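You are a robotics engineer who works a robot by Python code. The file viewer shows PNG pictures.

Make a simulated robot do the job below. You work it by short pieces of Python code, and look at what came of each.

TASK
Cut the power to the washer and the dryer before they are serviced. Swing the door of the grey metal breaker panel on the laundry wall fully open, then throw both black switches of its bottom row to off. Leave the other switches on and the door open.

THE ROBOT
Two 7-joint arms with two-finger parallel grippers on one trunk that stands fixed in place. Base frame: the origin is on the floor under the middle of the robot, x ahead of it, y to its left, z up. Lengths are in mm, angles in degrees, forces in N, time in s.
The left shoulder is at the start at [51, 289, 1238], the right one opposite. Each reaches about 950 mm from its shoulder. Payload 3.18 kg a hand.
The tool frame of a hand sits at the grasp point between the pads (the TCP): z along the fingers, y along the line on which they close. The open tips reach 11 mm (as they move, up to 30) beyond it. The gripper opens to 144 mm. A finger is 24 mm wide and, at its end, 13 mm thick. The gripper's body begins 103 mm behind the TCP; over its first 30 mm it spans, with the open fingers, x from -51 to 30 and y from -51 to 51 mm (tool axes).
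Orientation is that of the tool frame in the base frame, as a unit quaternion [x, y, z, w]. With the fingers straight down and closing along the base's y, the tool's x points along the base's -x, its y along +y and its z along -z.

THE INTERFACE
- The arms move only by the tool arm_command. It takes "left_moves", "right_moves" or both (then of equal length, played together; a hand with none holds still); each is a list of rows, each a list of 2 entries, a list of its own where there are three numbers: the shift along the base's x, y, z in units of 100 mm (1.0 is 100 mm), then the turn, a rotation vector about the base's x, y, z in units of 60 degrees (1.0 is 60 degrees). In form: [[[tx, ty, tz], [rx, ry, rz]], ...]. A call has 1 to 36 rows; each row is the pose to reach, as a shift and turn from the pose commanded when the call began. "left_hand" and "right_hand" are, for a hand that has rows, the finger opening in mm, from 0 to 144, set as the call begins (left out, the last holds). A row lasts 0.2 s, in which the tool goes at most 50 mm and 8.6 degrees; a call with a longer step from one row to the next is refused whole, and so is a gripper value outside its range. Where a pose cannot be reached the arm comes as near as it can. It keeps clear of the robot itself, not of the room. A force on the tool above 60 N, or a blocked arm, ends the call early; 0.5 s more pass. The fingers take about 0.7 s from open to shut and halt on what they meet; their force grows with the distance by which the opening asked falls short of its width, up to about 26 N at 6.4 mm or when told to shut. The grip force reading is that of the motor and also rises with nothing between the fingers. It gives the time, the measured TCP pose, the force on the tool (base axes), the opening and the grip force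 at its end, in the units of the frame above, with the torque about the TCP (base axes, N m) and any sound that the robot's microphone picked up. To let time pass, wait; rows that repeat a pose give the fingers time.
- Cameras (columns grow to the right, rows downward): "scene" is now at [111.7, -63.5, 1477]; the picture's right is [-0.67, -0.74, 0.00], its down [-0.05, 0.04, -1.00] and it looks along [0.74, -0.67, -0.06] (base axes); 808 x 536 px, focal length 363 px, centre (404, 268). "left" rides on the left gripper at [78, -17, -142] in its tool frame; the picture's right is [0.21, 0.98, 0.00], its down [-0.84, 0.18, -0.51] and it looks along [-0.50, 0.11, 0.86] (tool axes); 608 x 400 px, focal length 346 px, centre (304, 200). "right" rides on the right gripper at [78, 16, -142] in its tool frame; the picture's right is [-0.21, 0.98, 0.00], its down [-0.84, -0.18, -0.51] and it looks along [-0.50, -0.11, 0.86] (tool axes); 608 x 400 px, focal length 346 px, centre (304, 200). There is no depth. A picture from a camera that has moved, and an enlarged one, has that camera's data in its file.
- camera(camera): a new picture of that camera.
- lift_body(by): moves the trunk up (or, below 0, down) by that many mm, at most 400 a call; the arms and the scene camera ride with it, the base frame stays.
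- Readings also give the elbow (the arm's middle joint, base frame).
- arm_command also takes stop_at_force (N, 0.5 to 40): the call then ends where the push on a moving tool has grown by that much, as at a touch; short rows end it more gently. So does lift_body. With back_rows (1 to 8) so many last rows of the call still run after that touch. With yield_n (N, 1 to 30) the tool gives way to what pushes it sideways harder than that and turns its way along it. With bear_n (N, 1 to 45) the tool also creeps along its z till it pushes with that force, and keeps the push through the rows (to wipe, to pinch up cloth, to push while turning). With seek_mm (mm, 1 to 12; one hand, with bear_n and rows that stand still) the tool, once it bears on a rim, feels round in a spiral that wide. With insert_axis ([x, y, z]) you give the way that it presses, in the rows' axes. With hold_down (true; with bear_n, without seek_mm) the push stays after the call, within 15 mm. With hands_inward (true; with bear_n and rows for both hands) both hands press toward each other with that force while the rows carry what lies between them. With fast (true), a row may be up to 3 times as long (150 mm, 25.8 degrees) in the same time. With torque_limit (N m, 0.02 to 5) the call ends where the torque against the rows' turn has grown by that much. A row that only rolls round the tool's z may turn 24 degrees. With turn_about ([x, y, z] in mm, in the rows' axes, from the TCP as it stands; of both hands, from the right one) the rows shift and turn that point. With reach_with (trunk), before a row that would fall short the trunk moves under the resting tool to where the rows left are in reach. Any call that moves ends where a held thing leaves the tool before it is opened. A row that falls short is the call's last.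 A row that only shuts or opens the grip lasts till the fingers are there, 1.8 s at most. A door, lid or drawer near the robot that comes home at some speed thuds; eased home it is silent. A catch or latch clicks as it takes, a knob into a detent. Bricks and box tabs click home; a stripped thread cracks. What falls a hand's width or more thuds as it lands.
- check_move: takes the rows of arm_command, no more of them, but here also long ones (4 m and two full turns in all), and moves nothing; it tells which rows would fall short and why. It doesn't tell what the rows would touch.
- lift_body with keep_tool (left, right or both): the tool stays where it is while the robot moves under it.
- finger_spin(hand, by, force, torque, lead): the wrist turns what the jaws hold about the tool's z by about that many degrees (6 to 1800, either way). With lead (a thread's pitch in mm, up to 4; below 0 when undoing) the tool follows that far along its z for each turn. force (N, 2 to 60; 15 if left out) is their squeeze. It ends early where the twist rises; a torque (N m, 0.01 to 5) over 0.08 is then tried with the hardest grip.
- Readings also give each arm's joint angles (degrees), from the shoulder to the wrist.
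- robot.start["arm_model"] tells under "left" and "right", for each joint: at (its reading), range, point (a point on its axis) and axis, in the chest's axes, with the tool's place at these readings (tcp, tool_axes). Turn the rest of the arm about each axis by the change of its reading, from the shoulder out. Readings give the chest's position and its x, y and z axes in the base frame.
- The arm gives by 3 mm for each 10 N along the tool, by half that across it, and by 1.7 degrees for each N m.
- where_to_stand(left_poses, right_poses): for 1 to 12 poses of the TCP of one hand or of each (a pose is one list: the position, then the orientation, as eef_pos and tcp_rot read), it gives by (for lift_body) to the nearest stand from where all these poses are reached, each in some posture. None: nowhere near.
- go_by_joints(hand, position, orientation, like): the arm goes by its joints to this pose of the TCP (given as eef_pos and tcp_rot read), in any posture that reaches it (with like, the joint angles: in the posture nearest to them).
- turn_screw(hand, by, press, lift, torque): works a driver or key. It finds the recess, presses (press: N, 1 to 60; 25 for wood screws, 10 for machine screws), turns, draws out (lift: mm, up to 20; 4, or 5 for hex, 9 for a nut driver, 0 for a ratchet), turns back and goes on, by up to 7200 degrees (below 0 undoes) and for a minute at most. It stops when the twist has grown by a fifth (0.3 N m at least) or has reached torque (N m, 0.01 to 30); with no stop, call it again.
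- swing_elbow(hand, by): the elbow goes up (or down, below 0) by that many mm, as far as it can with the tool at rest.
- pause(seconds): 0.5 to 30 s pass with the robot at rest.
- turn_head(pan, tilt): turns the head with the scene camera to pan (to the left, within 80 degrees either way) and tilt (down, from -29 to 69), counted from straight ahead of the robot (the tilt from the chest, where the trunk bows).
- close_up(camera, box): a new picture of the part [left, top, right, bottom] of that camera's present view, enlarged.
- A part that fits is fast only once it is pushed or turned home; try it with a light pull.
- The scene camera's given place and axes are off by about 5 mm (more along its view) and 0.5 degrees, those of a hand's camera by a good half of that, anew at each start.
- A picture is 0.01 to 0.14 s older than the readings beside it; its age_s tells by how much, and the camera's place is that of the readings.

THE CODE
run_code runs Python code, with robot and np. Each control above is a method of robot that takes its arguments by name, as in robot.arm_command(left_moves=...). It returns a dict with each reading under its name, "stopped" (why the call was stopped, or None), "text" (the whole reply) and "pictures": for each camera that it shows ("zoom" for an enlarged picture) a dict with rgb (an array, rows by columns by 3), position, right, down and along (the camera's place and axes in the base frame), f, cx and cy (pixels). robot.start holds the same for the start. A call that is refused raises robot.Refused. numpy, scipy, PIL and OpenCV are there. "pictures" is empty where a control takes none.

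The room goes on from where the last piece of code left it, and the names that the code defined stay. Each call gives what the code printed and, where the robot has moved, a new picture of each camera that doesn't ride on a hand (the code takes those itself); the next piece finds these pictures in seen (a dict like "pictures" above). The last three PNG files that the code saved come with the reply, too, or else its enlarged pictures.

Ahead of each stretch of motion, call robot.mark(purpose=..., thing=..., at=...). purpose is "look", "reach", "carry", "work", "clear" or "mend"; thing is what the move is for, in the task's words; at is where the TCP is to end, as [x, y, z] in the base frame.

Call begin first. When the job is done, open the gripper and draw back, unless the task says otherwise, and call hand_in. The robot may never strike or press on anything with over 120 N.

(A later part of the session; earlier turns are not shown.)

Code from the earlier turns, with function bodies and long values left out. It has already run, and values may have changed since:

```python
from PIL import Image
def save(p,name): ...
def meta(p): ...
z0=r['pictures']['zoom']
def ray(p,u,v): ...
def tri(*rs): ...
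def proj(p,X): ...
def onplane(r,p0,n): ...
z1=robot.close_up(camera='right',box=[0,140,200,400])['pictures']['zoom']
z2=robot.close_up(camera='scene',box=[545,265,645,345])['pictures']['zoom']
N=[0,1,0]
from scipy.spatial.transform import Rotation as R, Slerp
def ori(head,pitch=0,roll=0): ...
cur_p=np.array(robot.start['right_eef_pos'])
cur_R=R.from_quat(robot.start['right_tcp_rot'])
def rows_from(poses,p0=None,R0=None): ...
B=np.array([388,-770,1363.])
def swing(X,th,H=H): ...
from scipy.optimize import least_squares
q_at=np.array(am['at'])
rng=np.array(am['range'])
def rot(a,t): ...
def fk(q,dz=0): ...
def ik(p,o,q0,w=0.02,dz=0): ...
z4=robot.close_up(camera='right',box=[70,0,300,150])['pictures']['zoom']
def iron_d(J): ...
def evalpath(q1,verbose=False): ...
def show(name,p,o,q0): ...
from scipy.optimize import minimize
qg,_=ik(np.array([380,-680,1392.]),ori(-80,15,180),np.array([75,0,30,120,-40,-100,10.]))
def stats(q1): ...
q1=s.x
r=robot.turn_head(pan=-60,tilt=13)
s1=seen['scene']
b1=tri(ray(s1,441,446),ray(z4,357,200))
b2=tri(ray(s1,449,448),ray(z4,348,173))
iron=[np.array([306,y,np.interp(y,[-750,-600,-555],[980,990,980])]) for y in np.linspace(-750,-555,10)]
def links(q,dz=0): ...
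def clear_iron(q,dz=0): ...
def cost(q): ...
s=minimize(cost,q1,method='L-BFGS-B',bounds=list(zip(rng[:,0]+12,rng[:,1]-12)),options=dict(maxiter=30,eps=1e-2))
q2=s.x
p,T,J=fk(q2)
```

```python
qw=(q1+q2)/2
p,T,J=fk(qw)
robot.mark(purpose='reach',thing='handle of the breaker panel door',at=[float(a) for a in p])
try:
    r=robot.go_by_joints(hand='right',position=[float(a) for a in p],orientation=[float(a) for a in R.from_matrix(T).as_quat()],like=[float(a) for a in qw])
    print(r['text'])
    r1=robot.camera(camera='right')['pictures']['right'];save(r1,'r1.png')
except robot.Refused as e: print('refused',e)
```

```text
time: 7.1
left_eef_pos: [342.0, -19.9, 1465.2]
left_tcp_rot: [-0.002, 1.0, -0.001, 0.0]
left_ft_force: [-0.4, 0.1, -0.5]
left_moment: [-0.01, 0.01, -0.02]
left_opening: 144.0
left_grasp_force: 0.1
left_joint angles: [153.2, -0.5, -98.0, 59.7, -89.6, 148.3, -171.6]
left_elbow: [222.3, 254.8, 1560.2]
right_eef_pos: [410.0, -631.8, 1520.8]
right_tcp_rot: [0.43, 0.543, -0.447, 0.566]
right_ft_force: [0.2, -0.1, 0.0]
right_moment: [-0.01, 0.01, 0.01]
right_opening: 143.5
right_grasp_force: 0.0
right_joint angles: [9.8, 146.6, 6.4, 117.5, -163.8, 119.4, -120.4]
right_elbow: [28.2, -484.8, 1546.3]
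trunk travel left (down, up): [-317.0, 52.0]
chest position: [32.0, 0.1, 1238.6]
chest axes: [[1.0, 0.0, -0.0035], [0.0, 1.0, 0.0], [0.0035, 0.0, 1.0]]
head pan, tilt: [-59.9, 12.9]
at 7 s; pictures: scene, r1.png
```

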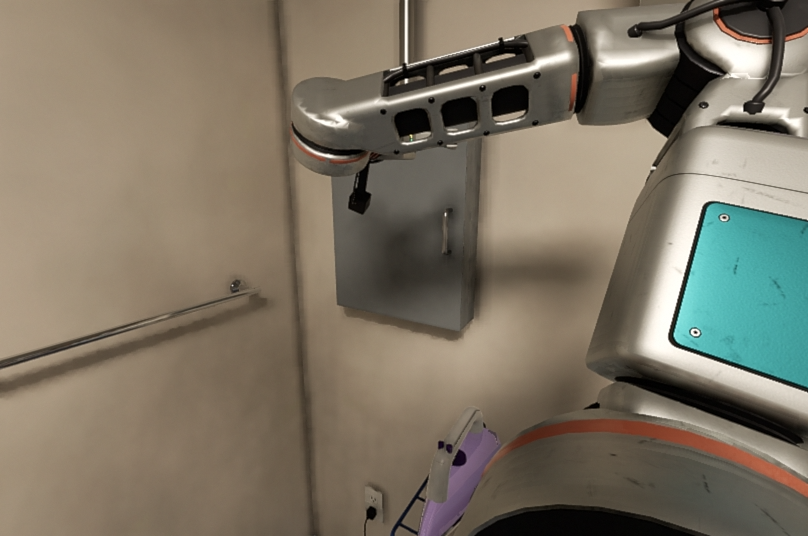

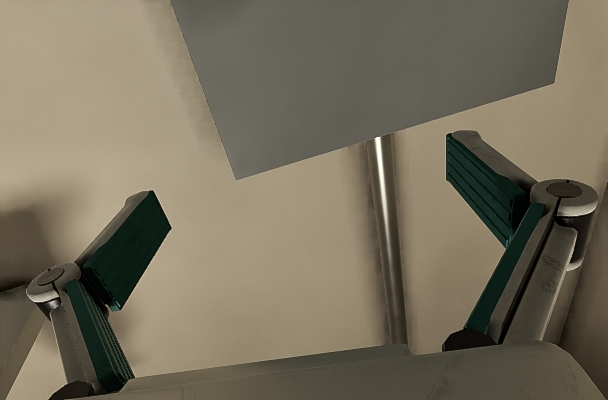

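```python
def upd(r):
    global cur_p,cur_R,cur_q
    cur_p=np.array(r['right_eef_pos']);cur_R=R.from_quat(r['right_tcp_rot']);cur_q=np.array(r['right_joint angles'])
upd(r);s2=seen['scene']
print('fk',fk(cur_q)[0])
print('top near',tri(ray(z0,530,38),ray(r1,237,180)),'top far',tri(ray(z0,241,72),ray(r1,554.5,83)))
def show(name,p,o,q0):
    q,e=ik(np.array(p,float),o,q0);J=fk(q)[2]
    print(name,q,'err',round(e,1),'elbow',J[3],'iron',round(clear_iron(q)));return q
for head,pitch in ((-80,0),(-80,15),(-65,15),(-80,30),(-65,30)):
    print('---',head,pitch)
    o=ori(head,pitch,180);z=o.as_matrix()[:,2]
    poses=[(B-z*100,o),(B-z*15,o)]+[(swing(B,th)+[0,15,0],ori(head-th*.3,pitch,180)) for th in (20,40,60)]
    q=cur_q
    for i,(p,o) in enumerate(poses): q=show(i,p,o,q)
    print(robot.check_move(right_moves=rows_from(poses))['text'])
```

```text
fk [ 411.3 -630.6 1522.1]
top near (array([ 367.4, -823.7, 1599.3]), [0.4, 0.4]) top far (array([ 732.8, -816.7, 1598. ]), [4.1, 4.1])
--- -80 0
0 [   7.9  147.   -11.6  132.9 -164.   116.1  -95. ] err 11.4 elbow [  41.8 -492.  1541.8] iron 341
1 [   5.7  147.   -22.8  123.2 -164.    99.4  -86.5] err 6.5 elbow [  52.  -497.  1538.6] iron 316
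2 [  -8.4  147.     1.7  120.5 -164.   127.3 -101.3] err 12.5 elbow [ 128.6 -486.  1536.2] iron 361
3 [ -22.   147.    21.5  107.6 -164.   138.2 -113.3] err 54.4 elbow [ 196.9 -477.2 1515.9] iron 361
4 [ -34.6  147.    35.1   92.6 -164.   134.4 -117.3] err 110.3 elbow [ 252.9 -471.7 1482.6] iron 344
right hand would fall short: row 1, 2, 3, 4, 5 (row 1: joint 2, 5 at its end (1 is at the shoulder); short by 54.0 mm and 3.0 degrees; another posture of the arm reaches the last pose; with reach_with the robot looks for a place from which the rows are in reach)
--- -80 15
0 [  15.8  135.9   -2.4  124.8 -158.9  122.3 -117.9] err 0.0 elbow [  12.  -542.7 1498. ] iron 378
1 [  18.1  128.9  -11.8  117.5 -164.   112.4 -117.7] err 0.0 elbow [  12.4 -575.7 1460.8] iron 367
2 [  -5.1  142.3    7.1  115.5 -154.7  125.8 -109.2] err 0.0 elbow [ 109.8 -507.9 1525. ] iron 373
3 [ -25.9  147.    28.    99.8 -164.   146.4 -121.9] err 13.0 elbow [ 214.7 -474.5 1507.7] iron 356
4 [ -38.3  147.    42.2   85.4 -164.   141.1 -122.5] err 77.8 elbow [ 267.4 -469.2 1471.9] iron 339
right hand would fall short: row 4, 5 (row 4: joint 2, 5 at its end (1 is at the shoulder); short by 26.0 mm and 2.0 degrees; another posture of the arm reaches the last pose; with reach_with the robot looks for a place from which the rows are in reach)
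--- -65 15
0 [  40.2  131.5  -16.5  133.  -155.3  105.  -123.1] err 0.0 elbow [ -75.8 -567.  1437.6] iron 378
1 [  39.9  125.   -25.1  123.3 -160.9   95.8 -122.8] err 0.0 elbow [ -52.3 -594.4 1408.9] iron 365
2 [   7.7  137.1    1.   125.  -154.8  110.9 -107.7] err 0.0 elbow [  48.2 -536.  1507.3] iron 375
3 [ -17.2  147.    21.9  110.8 -153.1  126.  -108.7] err 0.0 elbow [ 173.1 -477.  1527.2] iron 367
4 [ -36.9  147.    42.    90.6 -164.   134.9 -121.7] err 37.8 elbow [ 261.4 -469.2 1477.2] iron 341
right hand would fall short: row 5 (row 5: joint 2, 5 at its end (1 is at the shoulder); short by 69.0 mm and 4.0 degrees; another posture of the arm reaches the last pose; with reach_with the robot looks for a place from which the rows are in reach)
--- -80 30
0 [  16.5  133.4    4.2  110.5 -145.4  122.7 -132.6] err 0.0 elbow [  11.4 -551.5 1488.9] iron 374
1 [  18.2  125.4   -3.6  106.9 -151.3  115.3 -131.9] err 0.0 elbow [  16.9 -586.4 1447.1] iron 360
2 [  -2.7  137.2   12.4  107.4 -144.4  125.5 -119.2] err 0.0 elbow [  96.5 -530.7 1508.5] iron 367
3 [ -24.8  147.    29.9   91.5 -149.   140.9 -122.7] err 0.0 elbow [ 209.2 -473.7 1511.5] iron 358
4 [ -42.   147.    50.1   76.2 -164.   147.7 -129.8] err 52.3 elbow [ 280.7 -466.6 1461. ] iron 333
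right hand would fall short: row 5 (row 5: joint 2, 5 at its end (1 is at the shoulder); short by 87.0 mm and 5.0 degrees; another posture of the arm reaches the last pose; with reach_with the robot looks for a place from which the rows are in reach)
--- -65 30
0 [  35.8  127.2   -4.5  117.2 -142.1  112.9 -142.2] err 0.0 elbow [ -49.8 -579.8 1434.2] iron 369
1 [  36.9  120.1  -13.3  111.9 -147.9  105.  -141.3] err 0.0 elbow [ -29.  -607.  1398.1] iron 354
2 [   8.8  131.2    8.2  115.5 -143.   113.8 -122.4] err 0.0 elbow [  46.3 -559.5 1483.5] iron 366
3 [ -14.2  145.6   23.1  102.9 -135.5  118.3 -113.4] err 0.0 elbow [ 156.5 -483.9 1529. ] iron 369
4 [ -41.7  147.    51.7   79.4 -164.   142.6 -133. ] err 14.1 elbow [ 279.3 -466.2 1462.7] iron 334
right hand would fall short: row 5 (row 5: joint 2, 5 at its end (1 is at the shoulder); short by 24.0 mm and 1.0 degrees; another posture of the arm reaches the last pose; with reach_with the robot looks for a place from which the rows are in reach)
at 7 s; pictures: scene
```

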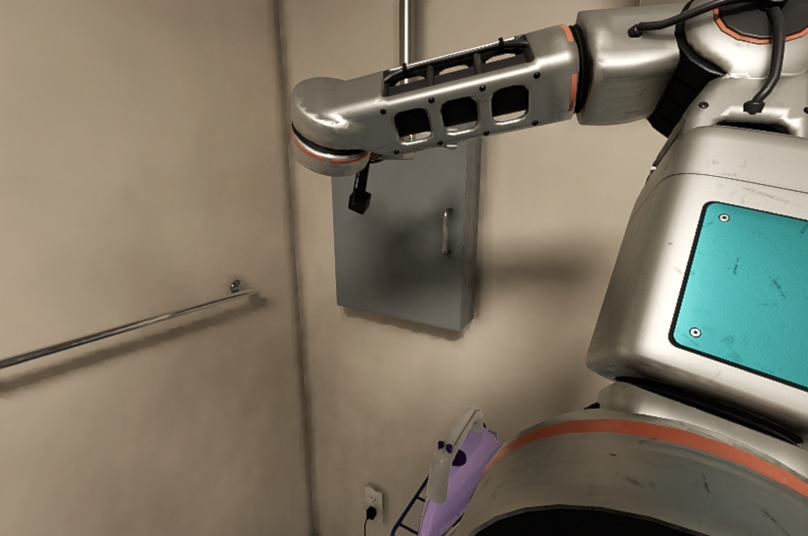

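```python
za=robot.close_up(camera='right',box=[200,150,290,210])['pictures']['zoom']; save(za,'za.png')
zb=robot.close_up(camera='right',box=[510,50,600,110])['pictures']['zoom']; save(zb,'zb.png')
zc=robot.close_up(camera='scene',box=[400,190,520,345])['pictures']['zoom']; save(zc,'zc.png')
H=np.array([728,-850,0.]);B=np.array([396,-788,1361.])
def swing(X,th,HH=None):
    HH=H if HH is None else HH
    return HH+R.from_euler('z',-th,degrees=True).apply(np.array(X)-HH)
for head,pitch in ((-72,15),(-72,20)):
    print('---',head,pitch)
    o=ori(head,pitch,180);z=o.as_matrix()[:,2]
    poses=[(B-z*100,o),(B-z*15,o)]+[(swing(B,th)-z*15,o) for th in (15,30,45)]
    poses+=[(swing(B,45)-z*80,ori(-65,pitch,180)),([440,-560,1361],ori(-50,pitch,180)),([480,-640,1361],ori(-40,pitch,180)),([600,-570,1361],ori(-35,pitch,180)),([700,-540,1361],ori(-30,pitch,180)),([850,-560,1361],ori(-30,pitch,180)),([560,-620,1330],ori(-65,pitch,180)),([600,-830,1280],ori(-80,pitch,180)),([490,-830,1280],ori(-80,pitch,180)),([490,-830,1220],ori(-90,pitch,180))]
    q=cur_q
    for i,(p,o) in enumerate(poses): q=show(i+1,p,o,q)
    print(robot.check_move(right_moves=rows_from(poses))['text'])
```

```text
--- -72 15
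1 [  28.   131.2  -10.7  127.6 -159.4  112.1 -120.8] err 0.0 elbow [ -30.7 -566.1 1461.2] iron 375
2 [  28.9  124.6  -18.9  118.1 -164.   102.1 -120.7] err 0.0 elbow [ -17.  -594.  1426.6] iron 362
3 [  13.8  130.8   -4.1  123.2 -160.6  111.5 -114.2] err 0.0 elbow [  26.7 -565.4 1475.6] iron 368
4 [  -2.5  139.    10.6  120.6 -154.9  116.6 -108.2] err 0.0 elbow [  95.8 -522.8 1515.5] iron 371
5 [ -17.   147.    21.8  110.7 -150.9  119.  -106.5] err 0.0 elbow [ 171.7 -477.  1527.7] iron 367
6 [ -13.2  147.    28.6  118.  -150.7  122.7 -109.1] err 0.0 elbow [ 151.4 -474.2 1537.1] iron 372
7 [  16.8  125.     9.   138.  -157.8  109.9 -117.2] err 0.0 elbow [  20.9 -583.7 1451.5] iron 359
8 [  36.   115.4  -13.7  128.1 -155.1   84.3 -125.7] err 0.0 elbow [ -10.5 -620.5 1377.5] iron 345
9 [  -3.8  127.1   13.8  116.7 -151.7   74.5 -107.8] err 0.0 elbow [  98.  -574.2 1461.5] iron 350
10 [ -22.1  134.3   24.4  101.  -147.3   63.2 -104. ] err 0.0 elbow [ 178.4 -539.8 1471.7] iron 344
11 [ -48.1  147.    35.7   61.  -131.    46.9 -113.7] err 0.0 elbow [ 304.2 -471.4 1429.4] iron 323
12 [ -14.3  147.     7.1  111.  -145.7   93.4  -92.3] err 0.0 elbow [ 159.  -483.5 1528.4] iron 371
13 [ -36.5  137.7    6.1   73.4 -144.2   81.8  -97.2] err 0.0 elbow [ 239.1 -530.9 1437.8] iron 331
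14 [ -13.1  134.9  -11.9   97.4 -151.4   84.9  -90.7] err 0.0 elbow [ 140.1 -550.8 1477.1] iron 305
15 [ -27.8  136.5   -7.4   91.8 -148.9   92.7  -85.1] err 0.0 elbow [ 202.  -542.  1454.8] iron 270
every row is in reach
--- -72 20
1 [  28.1  130.    -7.3  123.  -154.   112.9 -126.6] err 0.0 elbow [ -28.7 -569.9 1457.2] iron 373
2 [  29.1  122.9  -15.5  114.9 -159.2  103.8 -126.7] err 0.0 elbow [ -13.7 -598.6 1420.2] iron 359
3 [  14.5  129.1   -1.4  120.1 -155.9  112.1 -119.3] err 0.0 elbow [  25.8 -571.4 1468.3] iron 365
4 [  -1.7  137.2   12.8  117.7 -150.4  116.3 -112.4] err 0.0 elbow [  91.7 -530.6 1509.3] iron 368
5 [ -16.1  145.9   23.1  108.  -145.7  117.2 -109.1] err 0.0 elbow [ 166.2 -482.3 1526.5] iron 367
6 [ -11.4  147.    28.6  114.5 -143.2  118.6 -111. ] err 0.0 elbow [ 141.9 -474.2 1540.1] iron 374
7 [  17.2  125.6   10.4  134.8 -150.   107.7 -119.5] err 0.0 elbow [  18.  -581.  1454.8] iron 360
8 [  33.6  114.5   -8.6  124.9 -148.8   87.  -131.8] err 0.0 elbow [  -3.  -621.6 1378.2] iron 343
9 [  -4.4  126.8   16.8  113.6 -143.6   74.7 -114.7] err 0.0 elbow [ 100.  -574.6 1460.7] iron 349
10 [ -22.6  134.3   27.    97.7 -138.3   63.3 -112.3] err 0.0 elbow [ 180.2 -539.  1471.6] iron 343
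11 [ -50.   147.    41.1   56.  -122.7   50.3 -127.1] err 0.0 elbow [ 310.2 -469.5 1423. ] iron 319
12 [ -13.   147.     7.4  108.5 -138.3   89.9  -95.7] err 0.0 elbow [ 152.6 -483.4 1530.8] iron 372
13 [ -35.7  138.2    6.3   70.7 -136.6   79.4 -101.7] err 0.0 elbow [ 237.5 -528.8 1441.8] iron 332
14 [ -11.9  135.1  -11.3   95.1 -144.    81.9  -94.9] err 0.0 elbow [ 135.1 -549.9 1479.9] iron 325
15 [ -25.8  136.4   -7.4   90.3 -142.4   89.1  -88. ] err 0.0 elbow [ 194.1 -542.3 1459.6] iron 288
every row is in reach
at 7 s; pictures: scene, za.png, zb.png, zc.png
```

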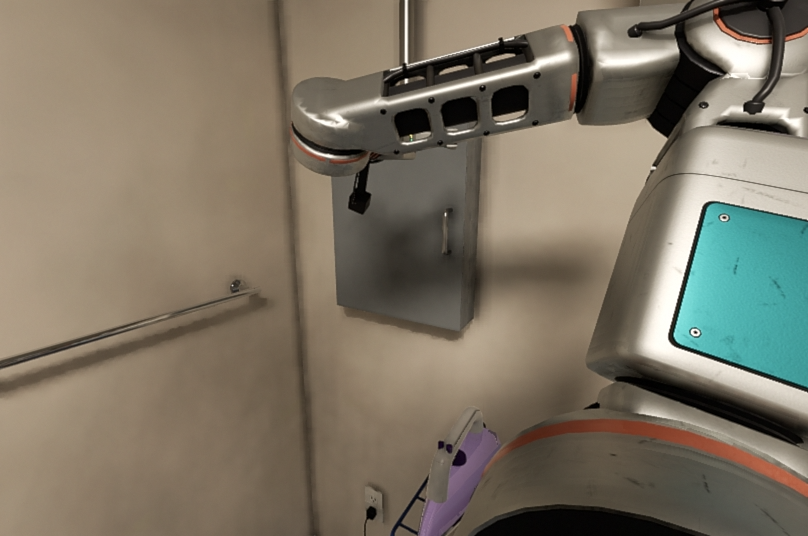

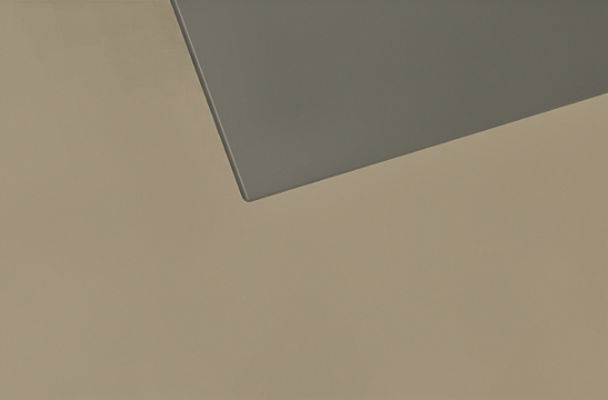

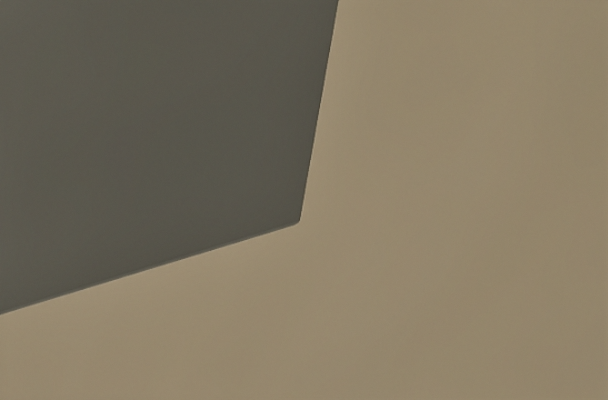

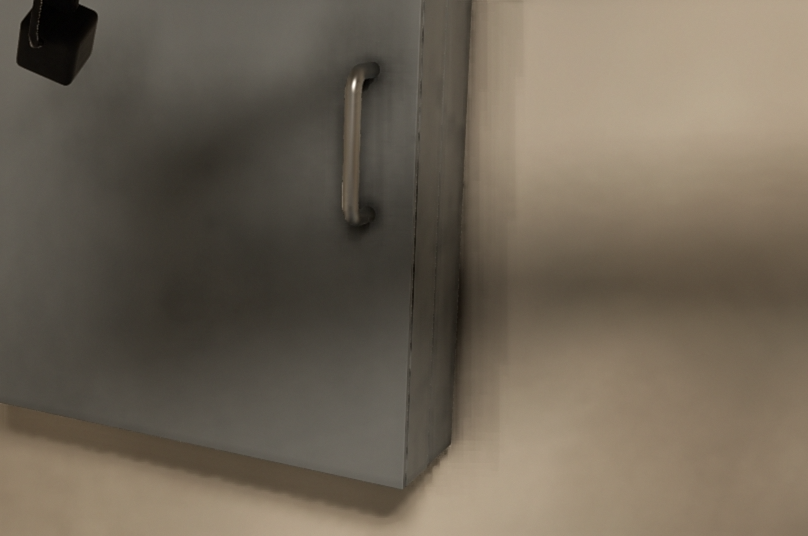

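```python
print('thing high on wall',onplane(ray(s2,642,3),[0,-910,0],N),onplane(ray(r1,25,290),[0,-910,0],N))
print(onplane(ray(za,249,201),[0,-815,0],N),onplane(ray(zb,300,222),[0,-815,0],N))
from scipy.interpolate import PchipInterpolator
def path(keys,step=30,astep=6,ease=True):
    P=np.array([cur_p]+[np.array(k[0],float) for k in keys]);Rs=R.concatenate([cur_R]+[k[1] for k in keys])
    d=[max(np.linalg.norm(P[i+1]-P[i])/step,np.degrees((Rs[i+1]*Rs[i].inv()).magnitude())/astep,1e-3) for i in range(len(P)-1)]
    t=np.r_[0,np.cumsum(d)];n=int(min(36,max(1,np.ceil(t[-1]*(1.15 if ease else 1)))))
    u=np.linspace(0,1,n+1)[1:]
    if ease: u=0.5*u+0.5*(1-np.cos(np.pi*u))/2
    tt=np.clip(u*t[-1],0,t[-1]);f=PchipInterpolator(t,P);sl=Slerp(t,Rs)
    return [(f(a),sl(a)) for a in tt]
def brief(r):
    print({k:r[k] for k in r if k.startswith('right_') or k in('stopped','time','chest position') or 'sound' in k})
    extra=[l for l in r['text'].split('\n') if not l.startswith(('left_','right_','time','trunk','chest','head'))]
    if extra: print(extra)
def go(poses,hand=None,check=True,**kw):
    rows=rows_from(poses)
    if check:
        c=robot.check_move(right_moves=rows)['text']
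        if 'every row is in reach' not in c: raise RuntimeError(c)
    if hand is not None: kw['right_hand']=hand
    r=robot.arm_command(right_moves=rows,**kw);upd(r);brief(r);return r
og=ori(-73,18,180);zg=og.as_matrix()[:,2]
B=np.array([394,-785,1361.])
pre=B-zg*95
robot.mark(purpose='reach',thing='handle of the breaker panel door',at=[float(a) for a in pre])
r=go(path([((cur_p+pre)/2+[0,5,10],ori(-74,11,180)),(pre,og)]),hand=50)
r2=robot.camera(camera='right')['pictures']['right'];save(r2,'r2.png')
```

```text
thing high on wall [  91.7 -910.  1768.4] [  47.4 -910.  1703.4]
[ 367.6 -815.  1594.8] [ 735.8 -815.  1596.4]
{'stopped': None, 'time': 9.0, 'right_eef_pos': [367.7, -698.7, 1390.1], 'right_tcp_rot': [0.479, 0.65, -0.349, 0.475], 'right_ft_force': [-0.3, 0.6, -0.5], 'right_moment': [-0.01, -0.03, -0.01], 'right_opening': 49.9, 'right_grasp_force': 0.1, 'right_joint angles': [26.4, 131.7, -8.6, 124.5, -155.3, 111.8, -122.2], 'right_elbow': [-27.6, -566.9, 1466.1], 'chest position': [32.1, 0.2, 1239.2]}
["right joints allow a turn about the tool's z of: [300.0, -60.0]"]
at 9 s; pictures: scene, r2.png
```

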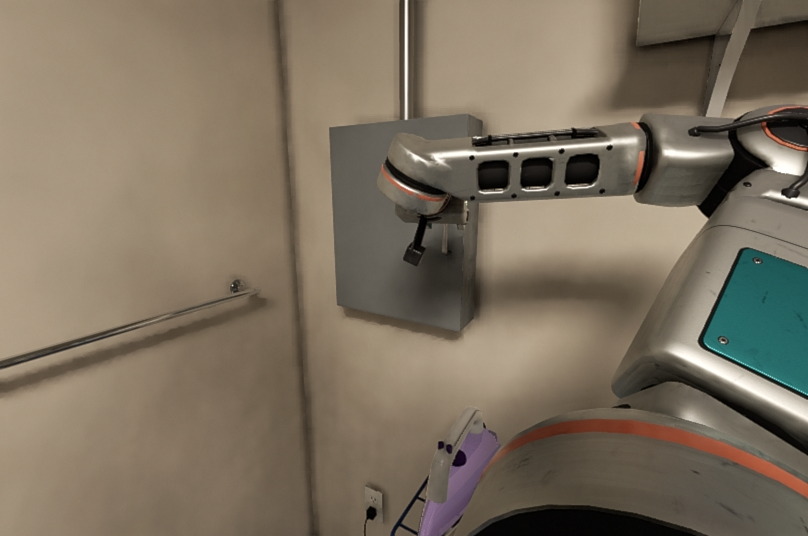

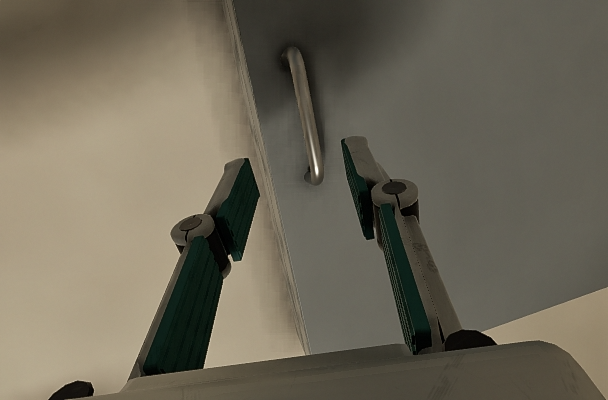

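```python
s3=seen['scene']
zd=robot.close_up(camera='right',box=[180,30,430,200])['pictures']['zoom']; save(zd,'zd.png')
ze=robot.close_up(camera='right',box=[240,280,360,360])['pictures']['zoom']; save(ze,'ze.png')
zf=robot.close_up(camera='right',box=[478,270,608,350])['pictures']['zoom']; save(zf,'zf.png')
print(proj(r2,B),proj(r2,cur_p))
```

```text
[304.  127.9] [304.4 193.7]
at 9 s; pictures: zd.png, ze.png, zf.png
```

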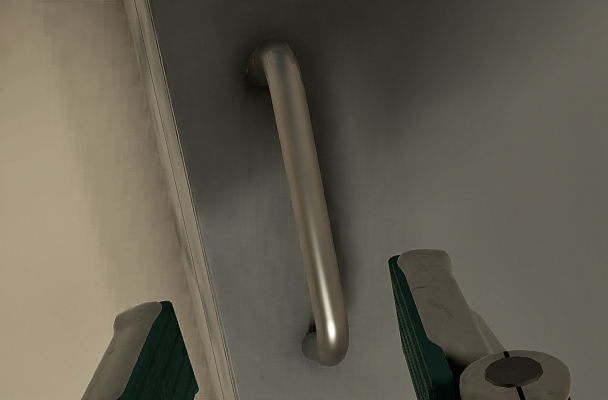

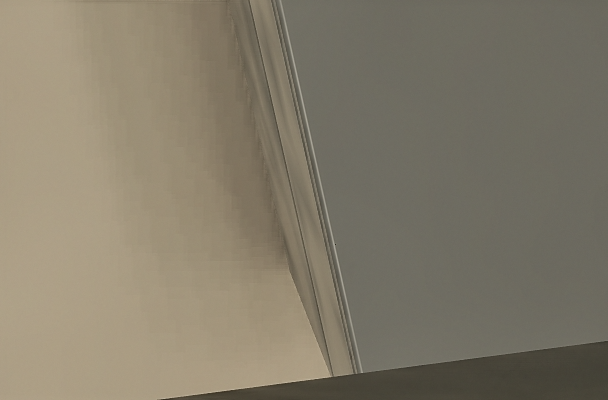

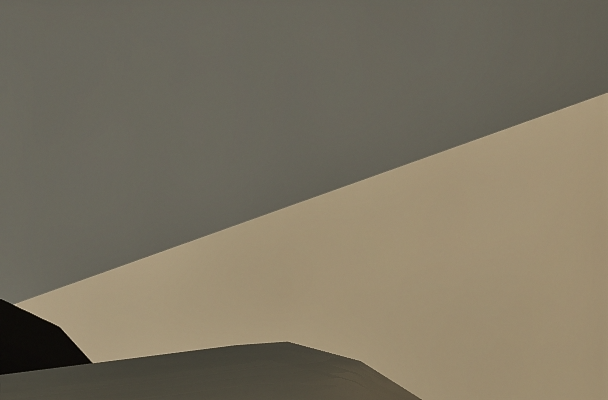

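```python
def corr(p,e):
    M=np.c_[p['right'],p['down'],p['along']];M2=M@R.from_rotvec(np.radians(e[3:6])).as_matrix()
    return dict(position=p['position']+M@e[:3],right=M2[:,0],down=M2[:,1],along=M2[:,2],f=p['f'],cx=p['cx'],cy=p['cy'])
names='y yaw x0 x1 z0 z1 hx ht hb so'.split()
def model(v):
    y,yaw,x0,x1,zz0,zz1,hx,ht,hb,so=v[:10]
    P=lambda x,z,d=0:np.array([x,y+d+(x-395)*np.radians(yaw),z])
    return dict(tn=P(x0,zz1),tf=P(x1,zz1),bn=P(x0,zz0),bf=P(x1,zz0),ft=P(hx,ht),fb=P(hx,hb),bt=P(hx,ht,so),bb=P(hx,hb,so))
obsP=[('s',z0,'tn',530,38),('s',z0,'tf',241,72),('s',z0,'bn',512,496),('s',z0,'bf',238,403),('s',z2,'ft',373,103),('s',z2,'fb',361,409),('s',zc,'bn',404,489),('s',zc,'ft',371,71),('s',zc,'fb',366,214),('s',s3,'tf',329.5,127.5),('s',s3,'tn',469.5,114),('s',s3,'bf',337.5,305),
('h',za,'tn',249,201),('h',zb,'tf',300,222),('h',z1,'bn',101,29),('h',z1,'bf',251,277),('h',zd,'fb',265,68),('h',zd,'ft',316,346)]
obsL=[('s',z2,'bt','bb',328,268),('s',zc,'bt','bb',353,150),('h',zd,'bt','bb',306,200),('h',zd,'bt','bb',288,105),('h',zd,'bt','bb',328,305),('h',zf,'tn','tf',20,302),('h',zf,'tn','tf',606,93),('h',ze,'tn','bn',280,2),('h',ze,'tn','bn',360,370),('h',zd,'tn','bn',148,2)]
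def res(v):
    m=model(v);E=dict(s=v[10:16],h=v[16:22]);out=[]
    for c,p,k,u,w in obsP: out+=list((proj(corr(p,E[c]),m[k])-[u,w])/p['f']*350/0.7)
    for c,p,k1,k2,u,w in obsL:
        pc=corr(p,E[c]);a=proj(pc,m[k1]);b=proj(pc,m[k2]);d=(b-a)/np.linalg.norm(b-a);e=np.array([u,w])-a
        out.append((d[0]*e[1]-d[1]*e[0])/p['f']*350/0.7)
    return np.r_[out,v[10:16]/[4,4,7,.4,.4,.4],v[16:22]/[2.2,2.2,4,.25,.25,.25],v[1]/1.5]
sol=least_squares(res,np.r_[-815,0,366,730,1140,1597,395,1407,1317,28,np.zeros(12)])
sd=np.sqrt(np.diag(np.linalg.inv(sol.jac.T@sol.jac)))
for n,a,b in zip(names,sol.x,sd): print(n,round(a,1),round(b,1))
np.set_printoptions(precision=2);print(sol.x[10:]);print(sol.fun);np.set_printoptions(precision=1)
ES=sol.x[10:16];EH=sol.x[16:22];m=model(sol.x)
for n,(p,u,v) in dict(seam=(z2,535,268),wall=(z2,589,268),seam2=(zc,438,250),wall2=(zc,461,250)).items():
    print(n,onplane(ray(corr(p,ES),u,v),m['tn'],[1,0,0]))
# finger tips in tool frame
Tm=cur_R.as_matrix()
for (u,v,sy) in ((172,302,-25),(390,257,25)):
    X=onplane(ray(corr(zd,EH),u,v),cur_p+Tm[:,0]*12,Tm[:,0]);print(Tm.T@(X-cur_p))
```

```text
y -811.8 2.6
yaw -0.1 0.2
x0 368.6 1.4
x1 732.4 1.9
z0 1127.0 2.5
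z1 1590.3 1.5
hx 399.6 1.4
ht 1398.0 1.5
hb 1306.4 1.7
so 24.5 1.7
[ 0.68  4.54  0.52 -0.33 -0.35 -0.08  1.96 -2.25 -1.74  0.04 -0.18 -0.19]
[ 0.21 -0.52 -0.14 -0.33 -0.17  0.01 -0.73 -0.42 -0.78  0.04 -0.65  0.2
  0.48  0.31  1.06  0.26  1.35  1.15 -0.32 -0.02 -1.08 -0.44 -0.45  0.21
 -0.99 -0.39 -1.18 -1.   -0.34 -0.43  0.61  0.33 -1.16  0.65  1.29 -0.15
  0.18  1.01 -0.63 -0.36  0.34 -0.38 -0.52  0.38 -0.16 -0.93  0.17  1.14
  0.07 -0.81 -0.89 -0.19  0.89 -1.02 -0.44  0.18 -0.7  -0.76 -0.08]
seam [ 368.6 -858.1 1347.8]
wall [ 368.6 -905.3 1342.3]
seam2 [ 368.6 -854.6 1280.1]
wall2 [ 368.6 -900.3 1271.5]
[ 12.  -27.5  33.8]
[12.  24.2 35. ]
at 9 s; pictures: none, as the robot has not moved
```

```python
B=np.array([399.8,-787.3,1352.])
og=ori(-76,18,180);zg=og.as_matrix()[:,2]
G=B-zg*18.5
robot.mark(purpose='reach',thing='handle of the breaker panel door',at=[float(a) for a in G])
r=go(path([(G,og)],step=18),hand=32)
r3=robot.camera(camera='right')['pictures']['right'];save(r3,'r3.png')
zg1=robot.close_up(camera='right',box=[180,60,430,230])['pictures']['zoom']; save(zg1,'zg1.png')
print([proj(corr(zg1,EH),m[k]) for k in ('fb','bb','bt')],proj(corr(zg1,EH),B))
```

```text
{'stopped': None, 'time': 10.9, 'right_eef_pos': [394.1, -768.2, 1359.6], 'right_tcp_rot': [0.497, 0.639, -0.36, 0.463], 'right_ft_force': [0.8, 0.8, 0.3], 'right_moment': [0.0, -0.03, -0.01], 'right_opening': 31.6, 'right_grasp_force': 0.1, 'right_joint angles': [19.8, 130.5, -15.4, 115.4, -155.5, 100.4, -114.5], 'right_elbow': [3.2, -571.2, 1467.8], 'chest position': [32.0, 0.4, 1239.1]}
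["right joints allow a turn about the tool's z of: [290.0, -70.0]"]
[array([241.5,  78.2]), array([253.1,  63.2]), array([334.8, 464.4])] [296.5 273. ]
at 11 s; pictures: scene, r3.png, zg1.png
```

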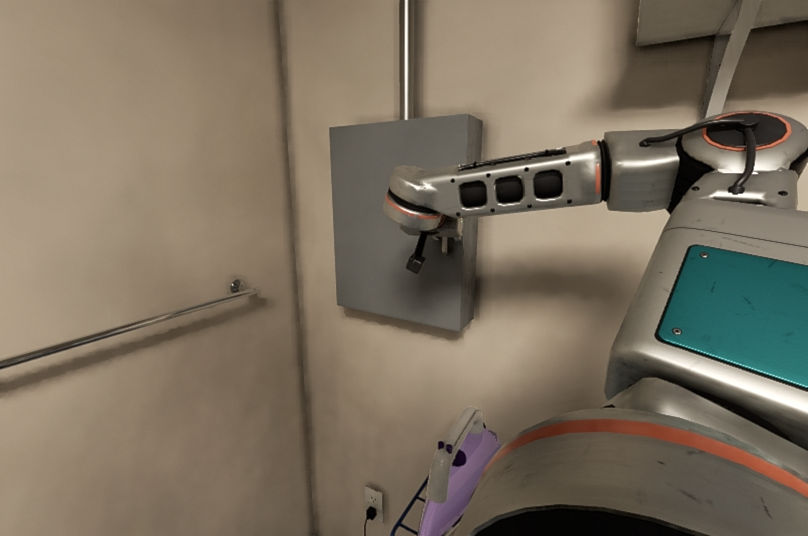

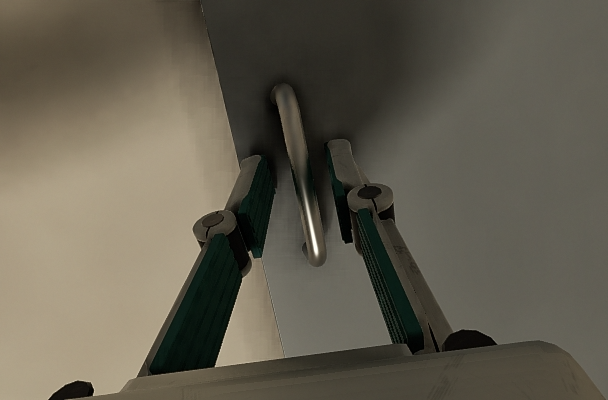

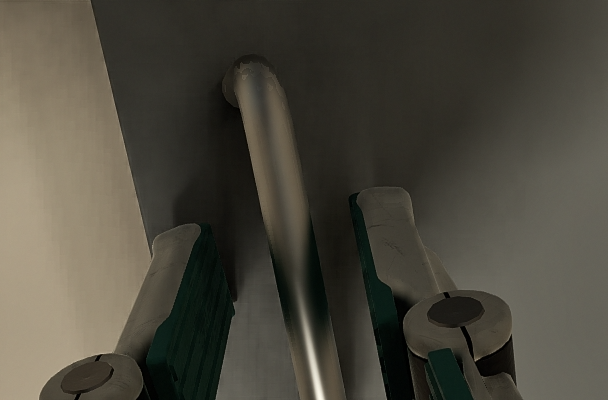

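```python
zg2=robot.close_up(camera='right',box=[250,200,370,280])['pictures']['zoom']; save(zg2,'zg2.png')
obsP+=[('h',zg1,'fb',243,86)]
obsL+=[('h',zg1,'bt','bb',285,210),('h',zg1,'bt','bb',323,395),('h',zg1,'tn','bn',91,2),('h',zg1,'tn','bn',148,235)]
sol=least_squares(res,sol.x);sd=np.sqrt(np.diag(np.linalg.inv(sol.jac.T@sol.jac)))
for n,a,b in zip(names,sol.x,sd): print(n,round(a,1),round(b,1))
ES=sol.x[10:16];EH=sol.x[16:22];m=model(sol.x);print(EH)
Tm=cur_R.as_matrix();Bm=(m['bt']+m['bb'])/2;print('bar in tool',Tm.T@(Bm-cur_p))
for (u,v) in ((209,224),(350,194)):
    X=onplane(ray(corr(zg1,EH),u,v),cur_p+Tm[:,0]*12,Tm[:,0]);print(Tm.T@(X-cur_p))
print([proj(corr(zg2,EH),m[k]) for k in ('ft','bt')])
```

```text
y -811.2 2.4
yaw -0.0 0.2
x0 368.8 1.4
x1 732.4 1.9
z0 1126.8 2.2
z1 1589.8 1.4
hx 399.6 1.3
ht 1397.5 1.5
hb 1306.9 1.6
so 24.7 1.5
[ 1.1 -3.2 -2.  -0.1 -0.  -0.2]
bar in tool [ 1.1  0.8 20.4]
[ 12.  -18.1  34.6]
[12.  15.3 35.8]
[array([304.5, 223.9]), array([347.7, 290.5])]
at 11 s; pictures: zg2.png
```

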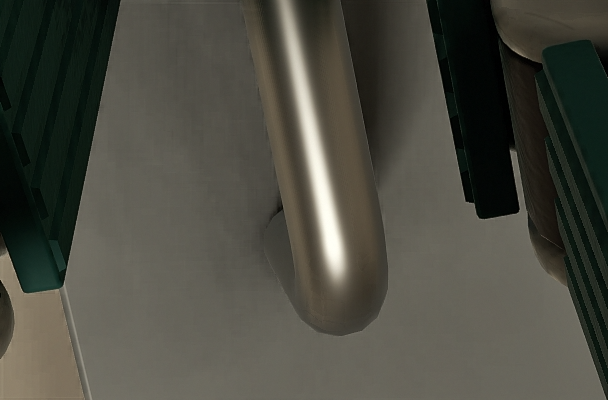

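```python
robot.mark(purpose='reach',thing='handle of the breaker panel door',at=[float(a) for a in G])
r=go([(cur_p+Tm[:,1]*1.2+Tm[:,2]*1.0,cur_R)],hand=0,check=False)
G0=cur_p.copy();R0=cur_R;Bt=np.array([0,0,19.5]);B0=G0+R0.apply(Bt)
f0=np.array(r['right_ft_force'])
assert 4<r['right_opening']<16 and np.linalg.norm(f0)<25
H=np.array([732,-826,0.])
poses=[(swing(B0,th)-R0.apply(Bt),R0) for th in (0.5,1.2,2.2,3.4,4.5)]
robot.mark(purpose='work',thing='door of the breaker panel',at=[float(a) for a in poses[-1][0]])
r=go(poses,check=False)
r4=robot.camera(camera='right')['pictures']['right'];save(r4,'r4.png')
zh=robot.close_up(camera='scene',box=[400,250,520,345])['pictures']['zoom']; save(zh,'zh.png')
print(poses[-1][0])
```

```text
{'stopped': None, 'time': 11.6, 'right_eef_pos': [397.5, -767.6, 1357.3], 'right_tcp_rot': [0.5, 0.637, -0.362, 0.462], 'right_ft_force': [3.1, 2.0, -0.1], 'right_moment': [0.03, -0.08, 0.02], 'right_opening': 9.7, 'right_grasp_force': 25.9, 'right_joint angles': [19.0, 130.5, -15.0, 115.1, -155.6, 100.6, -114.2], 'right_elbow': [4.8, -567.4, 1463.3], 'chest position': [32.3, 0.3, 1239.1]}
["right joints allow a turn about the tool's z of: [290.0, -70.0]"]
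{'stopped': None, 'time': 13.1, 'right_eef_pos': [402.1, -744.3, 1358.6], 'right_tcp_rot': [0.501, 0.636, -0.362, 0.462], 'right_ft_force': [-2.1, -0.8, -0.3], 'right_moment': [-0.06, -0.08, -0.12], 'right_opening': 9.7, 'right_grasp_force': 25.9, 'right_joint angles': [16.2, 132.6, -11.9, 117.3, -154.6, 103.5, -112.2], 'right_elbow': [13.8, -563.1, 1478.8], 'chest position': [31.7, 0.1, 1239.1]}
["right joints allow a turn about the tool's z of: [290.0, -70.0]"]
[ 401.7 -741.8 1357.3]
at 13 s; pictures: scene, r4.png, zh.png
```

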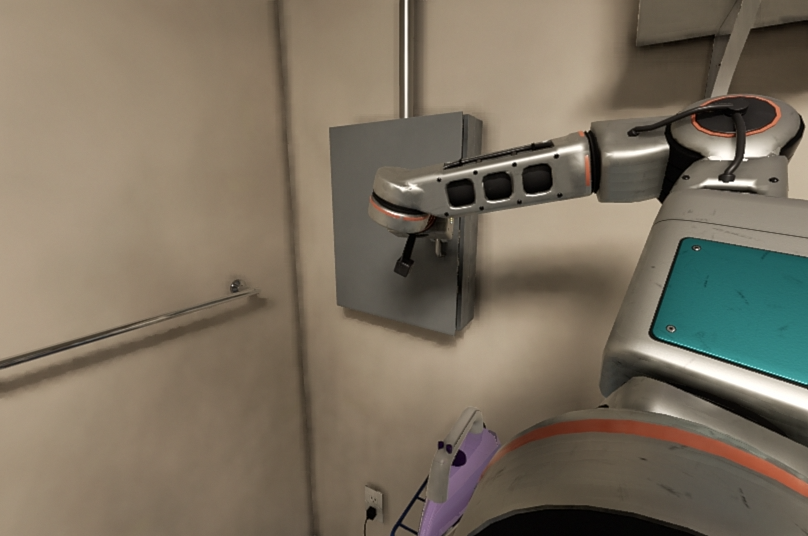

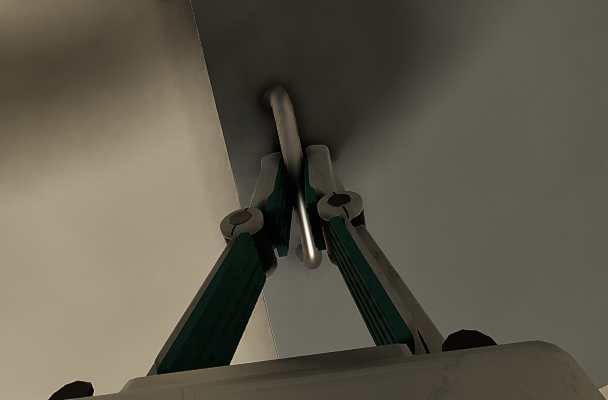

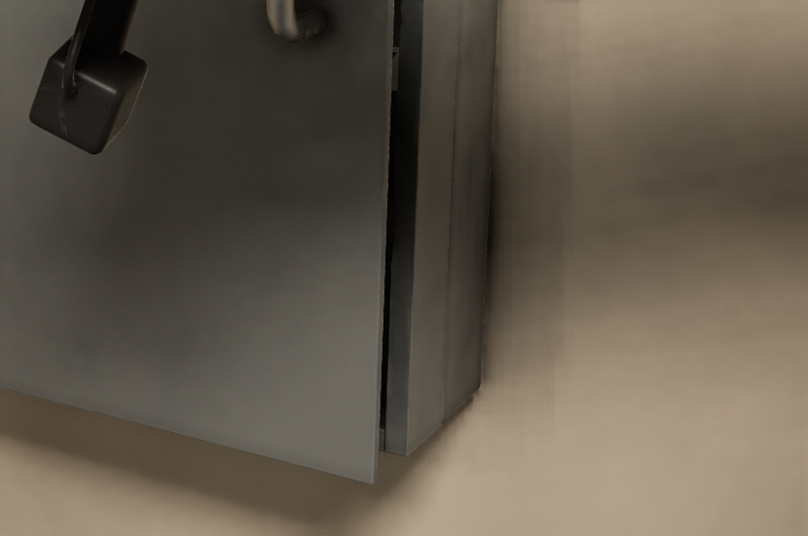

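```python
H=np.array([731,-814.5,0.])
Bc=cur_p+cur_R.apply(Bt)+[-0.3,0,0]
ang=lambda X:np.degrees(np.arctan2(X[1]-H[1],-(X[0]-H[0])))
th0=ang(Bc)-ang(B0);print(th0)
n=16;u=np.linspace(0,1,n+1)[1:];u=0.35*u+0.65*(1-np.cos(np.pi*u))/2
poses=[]
for a in u:
    o=R.from_euler('z',2*a,degrees=True)*cur_R
    poses.append((swing(Bc,(45-th0)*a)-o.apply(Bt),o))
robot.mark(purpose='work',thing='door of the breaker panel',at=[float(a) for a in poses[-1][0]])
r=go(poses);print(poses[-1][0])
r5=robot.camera(camera='right')['pictures']['right'];save(r5,'r5.png')
```

```text
4.109453560566837
{'stopped': None, 'time': 16.7, 'right_eef_pos': [513.7, -543.4, 1358.2], 'right_tcp_rot': [0.491, 0.643, -0.355, 0.47], 'right_ft_force': [1.0, -0.8, -0.3], 'right_moment': [-0.05, -0.4, -0.11], 'right_opening': 9.7, 'right_grasp_force': 25.4, 'right_joint angles': [-16.8, 146.7, 24.2, 111.8, -149.6, 124.3, -108.1], 'right_elbow': [169.1, -476.9, 1527.9], 'chest position': [32.0, -0.1, 1239.2]}
["right joints allow a turn about the tool's z of: [290.0, -60.0]"]
[ 514.6 -544.6 1358.6]
at 17 s; pictures: scene, r5.png
```

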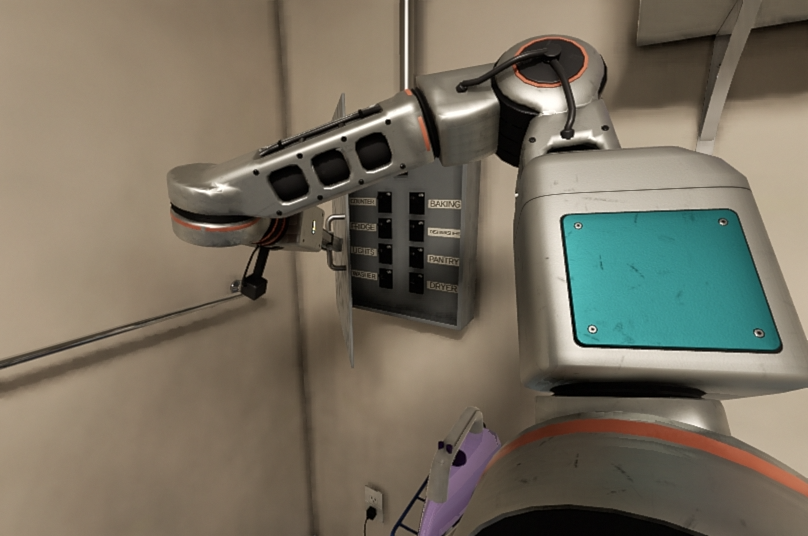

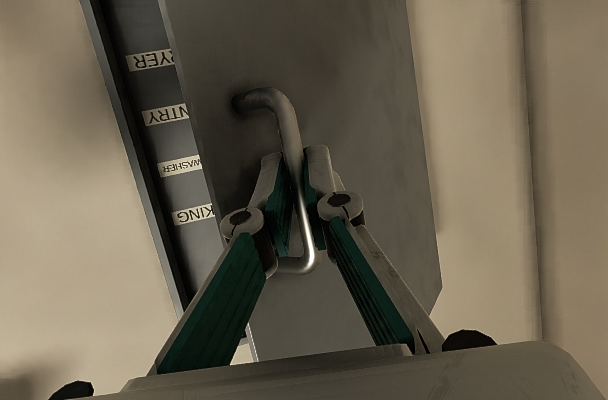

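```python
s5=seen['scene']
zi=robot.close_up(camera='scene',box=[345,215,471,299])['pictures']['zoom']; save(zi,'zi.png')
zt=cur_R.as_matrix()[:,2];Z=1358
keys=[(cur_p-zt*32,cur_R),([478,-492,Z+10],ori(-68,18,180)),([425,-505,Z+5],ori(-59,18,180))]
poses=[(cur_p,cur_R),(cur_p-zt*0.7,cur_R)]+path(keys,step=20)
robot.mark(purpose='reach',thing='inner face of the breaker panel door',at=[425,-505,Z+5])
r=go(poses,hand=22)
r6=robot.camera(camera='right')['pictures']['right'];save(r6,'r6.png')
```

```text
{'stopped': None, 'time': 19.5, 'right_eef_pos': [423.9, -505.1, 1362.1], 'right_tcp_rot': [0.392, 0.708, -0.291, 0.511], 'right_ft_force': [-0.8, 0.0, 0.0], 'right_moment': [0.02, -0.04, 0.0], 'right_opening': 22.0, 'right_grasp_force': 0.1, 'right_joint angles': [2.0, 133.9, 27.1, 136.1, -153.6, 127.9, -116.3], 'right_elbow': [70.1, -542.6, 1502.3], 'chest position': [32.3, 0.3, 1238.5]}
["right joints allow a turn about the tool's z of: [290.0, -70.0]"]
at 20 s; pictures: scene, zi.png, r6.png
```

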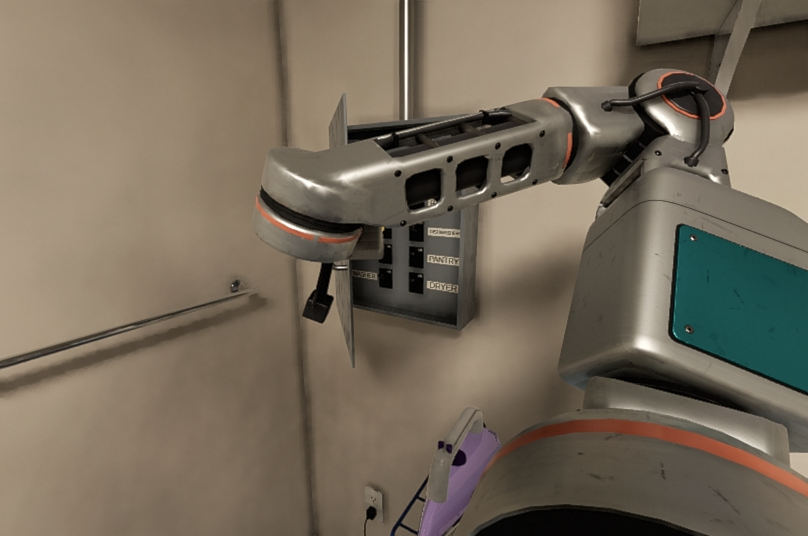

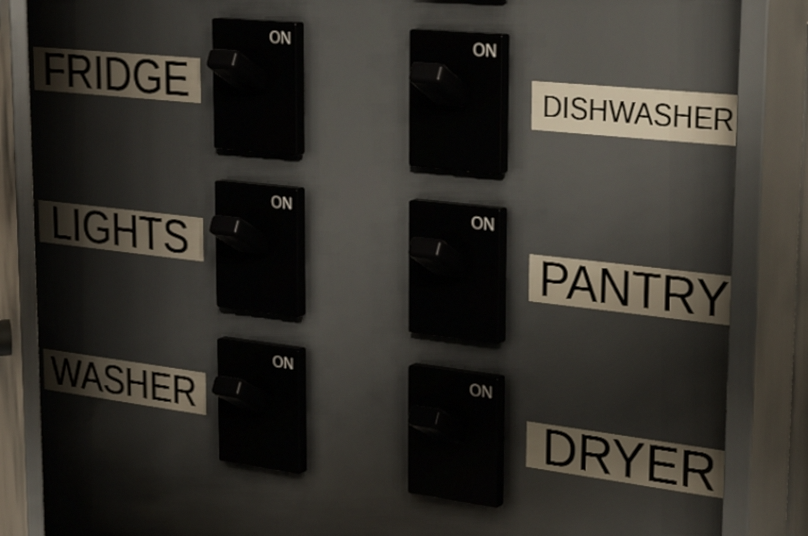

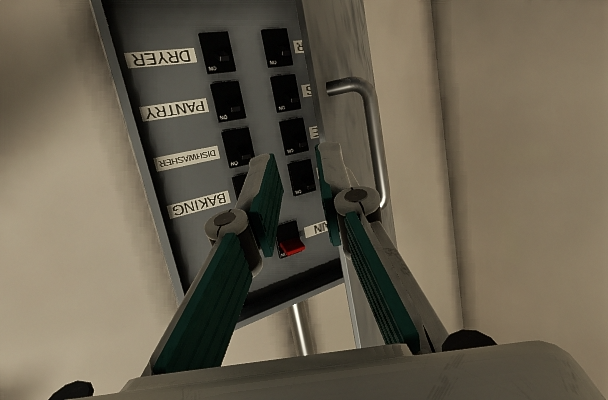

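```python
zj=robot.close_up(camera='right',box=[180,20,315,110])['pictures']['zoom']
def bright(p,name,g=0.5):
    a=np.asarray(p['rgb']).astype(float)/255;Image.fromarray((a**g*255).astype(np.uint8)).save(name)
bright(zj,'zj.png')
def pushpose(th,head,off=15,rad=322,pitch=18):
    t=np.radians(th);o=ori(head,pitch,180)
    tip=np.array([H[0],H[1],1350])+rad*np.array([-np.cos(t),np.sin(t),0])+off*np.array([-np.sin(t),-np.cos(t),0])
    return tip-o.as_matrix()[:,2]*30,o
keys=[pushpose(45,-50,off=36,rad=335),pushpose(48,-46)]+[pushpose(th,np.interp(th,[48,80],[-46,-36])) for th in (56,64,72,80)]
print([k[0] for k in keys])
robot.mark(purpose='work',thing='door of the breaker panel',at=[float(a) for a in keys[-1][0]])
r=go(path(keys,step=17,astep=4),hand=0)
r7=robot.camera(camera='right')['pictures']['right'];save(r7,'r7.png')
```

```text
[array([ 450.3, -581.2, 1359.3]), array([ 484.6, -564.7, 1359.3]), array([ 517.8, -536.3, 1359.3]), array([ 554.8, -512.9, 1359.3]), array([ 594.9, -495.1, 1359.3]), array([ 637.2, -483.2, 1359.3])]
{'stopped': None, 'time': 24.0, 'right_eef_pos': [637.4, -482.9, 1360.3], 'right_tcp_rot': [0.252, 0.771, -0.18, 0.556], 'right_ft_force': [-0.4, -0.4, 0.3], 'right_moment': [0.0, 0.03, 0.01], 'right_opening': 0.0, 'right_grasp_force': 20.8, 'right_joint angles': [-20.4, 135.1, 32.8, 111.4, -148.2, 86.0, -109.2], 'right_elbow': [171.9, -532.3, 1480.4], 'chest position': [32.0, 0.1, 1238.5]}
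["right joints allow a turn about the tool's z of: [300.0, -70.0]"]
at 24 s; pictures: scene, zj.png, r7.png
```

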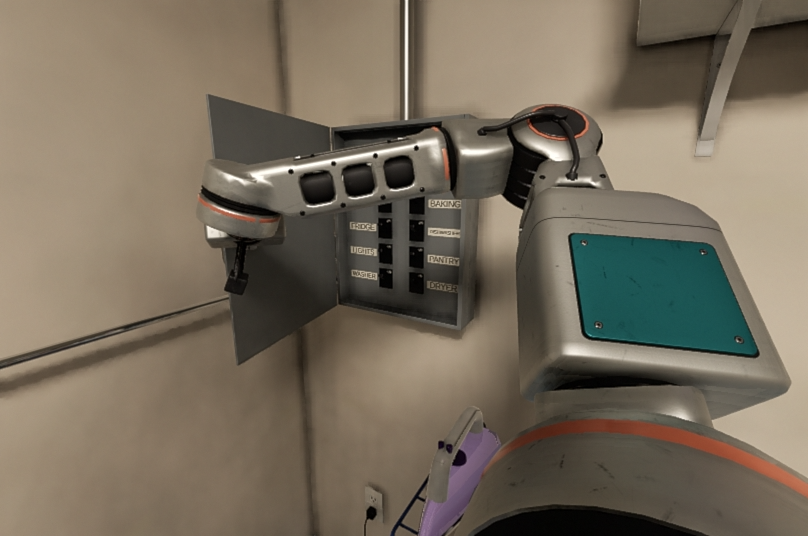

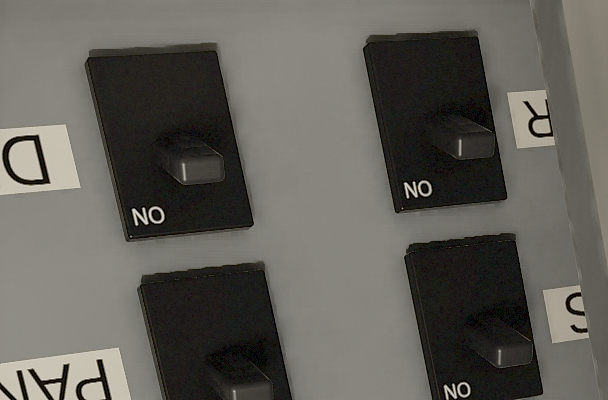

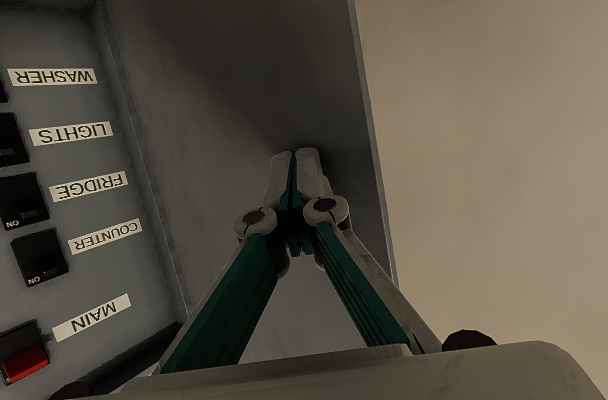

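```python
s7=seen['scene']
def door_angle(p,u,v,z):
    o,d=ray(corr(p,ES),u,v)
    f=lambda th:np.linalg.norm(np.cross(swing([368.8,-814,z],th)-o,d))
    ths=np.arange(50,150,0.1);e=[f(t) for t in ths];return round(ths[np.argmin(e)],1),round(min(e),1)
print(door_angle(s7,207,95,1590),door_angle(s7,238,365,1127))
poses=[pushpose(th,np.interp(th,[80,125],[-36,-30])) for th in np.arange(81.5,126,1.5)]
robot.mark(purpose='work',thing='door of the breaker panel',at=[float(a) for a in pushpose(110,-32)[0]])
r=go(poses,stop_at_force=5)
r8=robot.camera(camera='right')['pictures']['right'];save(r8,'r8.png')
print(ang(cur_p+cur_R.apply([0,0,30])))
```

```text
(np.float64(79.8), np.float64(0.5)) (np.float64(79.8), np.float64(1.0))
{'stopped': "stopped in row 28 (right hand): the force on the tool changed by as much as was asked; the commanded pose now lies on the row's line, as far along as the tool got", 'time': 34.0, 'right_eef_pos': [855.3, -512.4, 1359.0], 'right_tcp_rot': [0.215, 0.779, -0.157, 0.567], 'right_ft_force': [0.0, 0.7, 0.1], 'right_moment': [-0.03, -0.02, 0.01], 'right_opening': 0.0, 'right_grasp_force': 20.6, 'right_joint angles': [-55.0, 146.6, 54.0, 59.6, -139.2, 60.7, -124.6], 'right_elbow': [322.6, -471.4, 1402.5], 'chest position': [31.8, 0.2, 1238.4]}
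["right joints allow a turn about the tool's z of: [300.0, -50.0]", "stopped in row 28 (right hand): the force on the tool changed by as much as was asked; the commanded pose now lies on the row's line, as far along as the tool got"]
117.36906841510381
at 34 s; pictures: scene, r8.png
```

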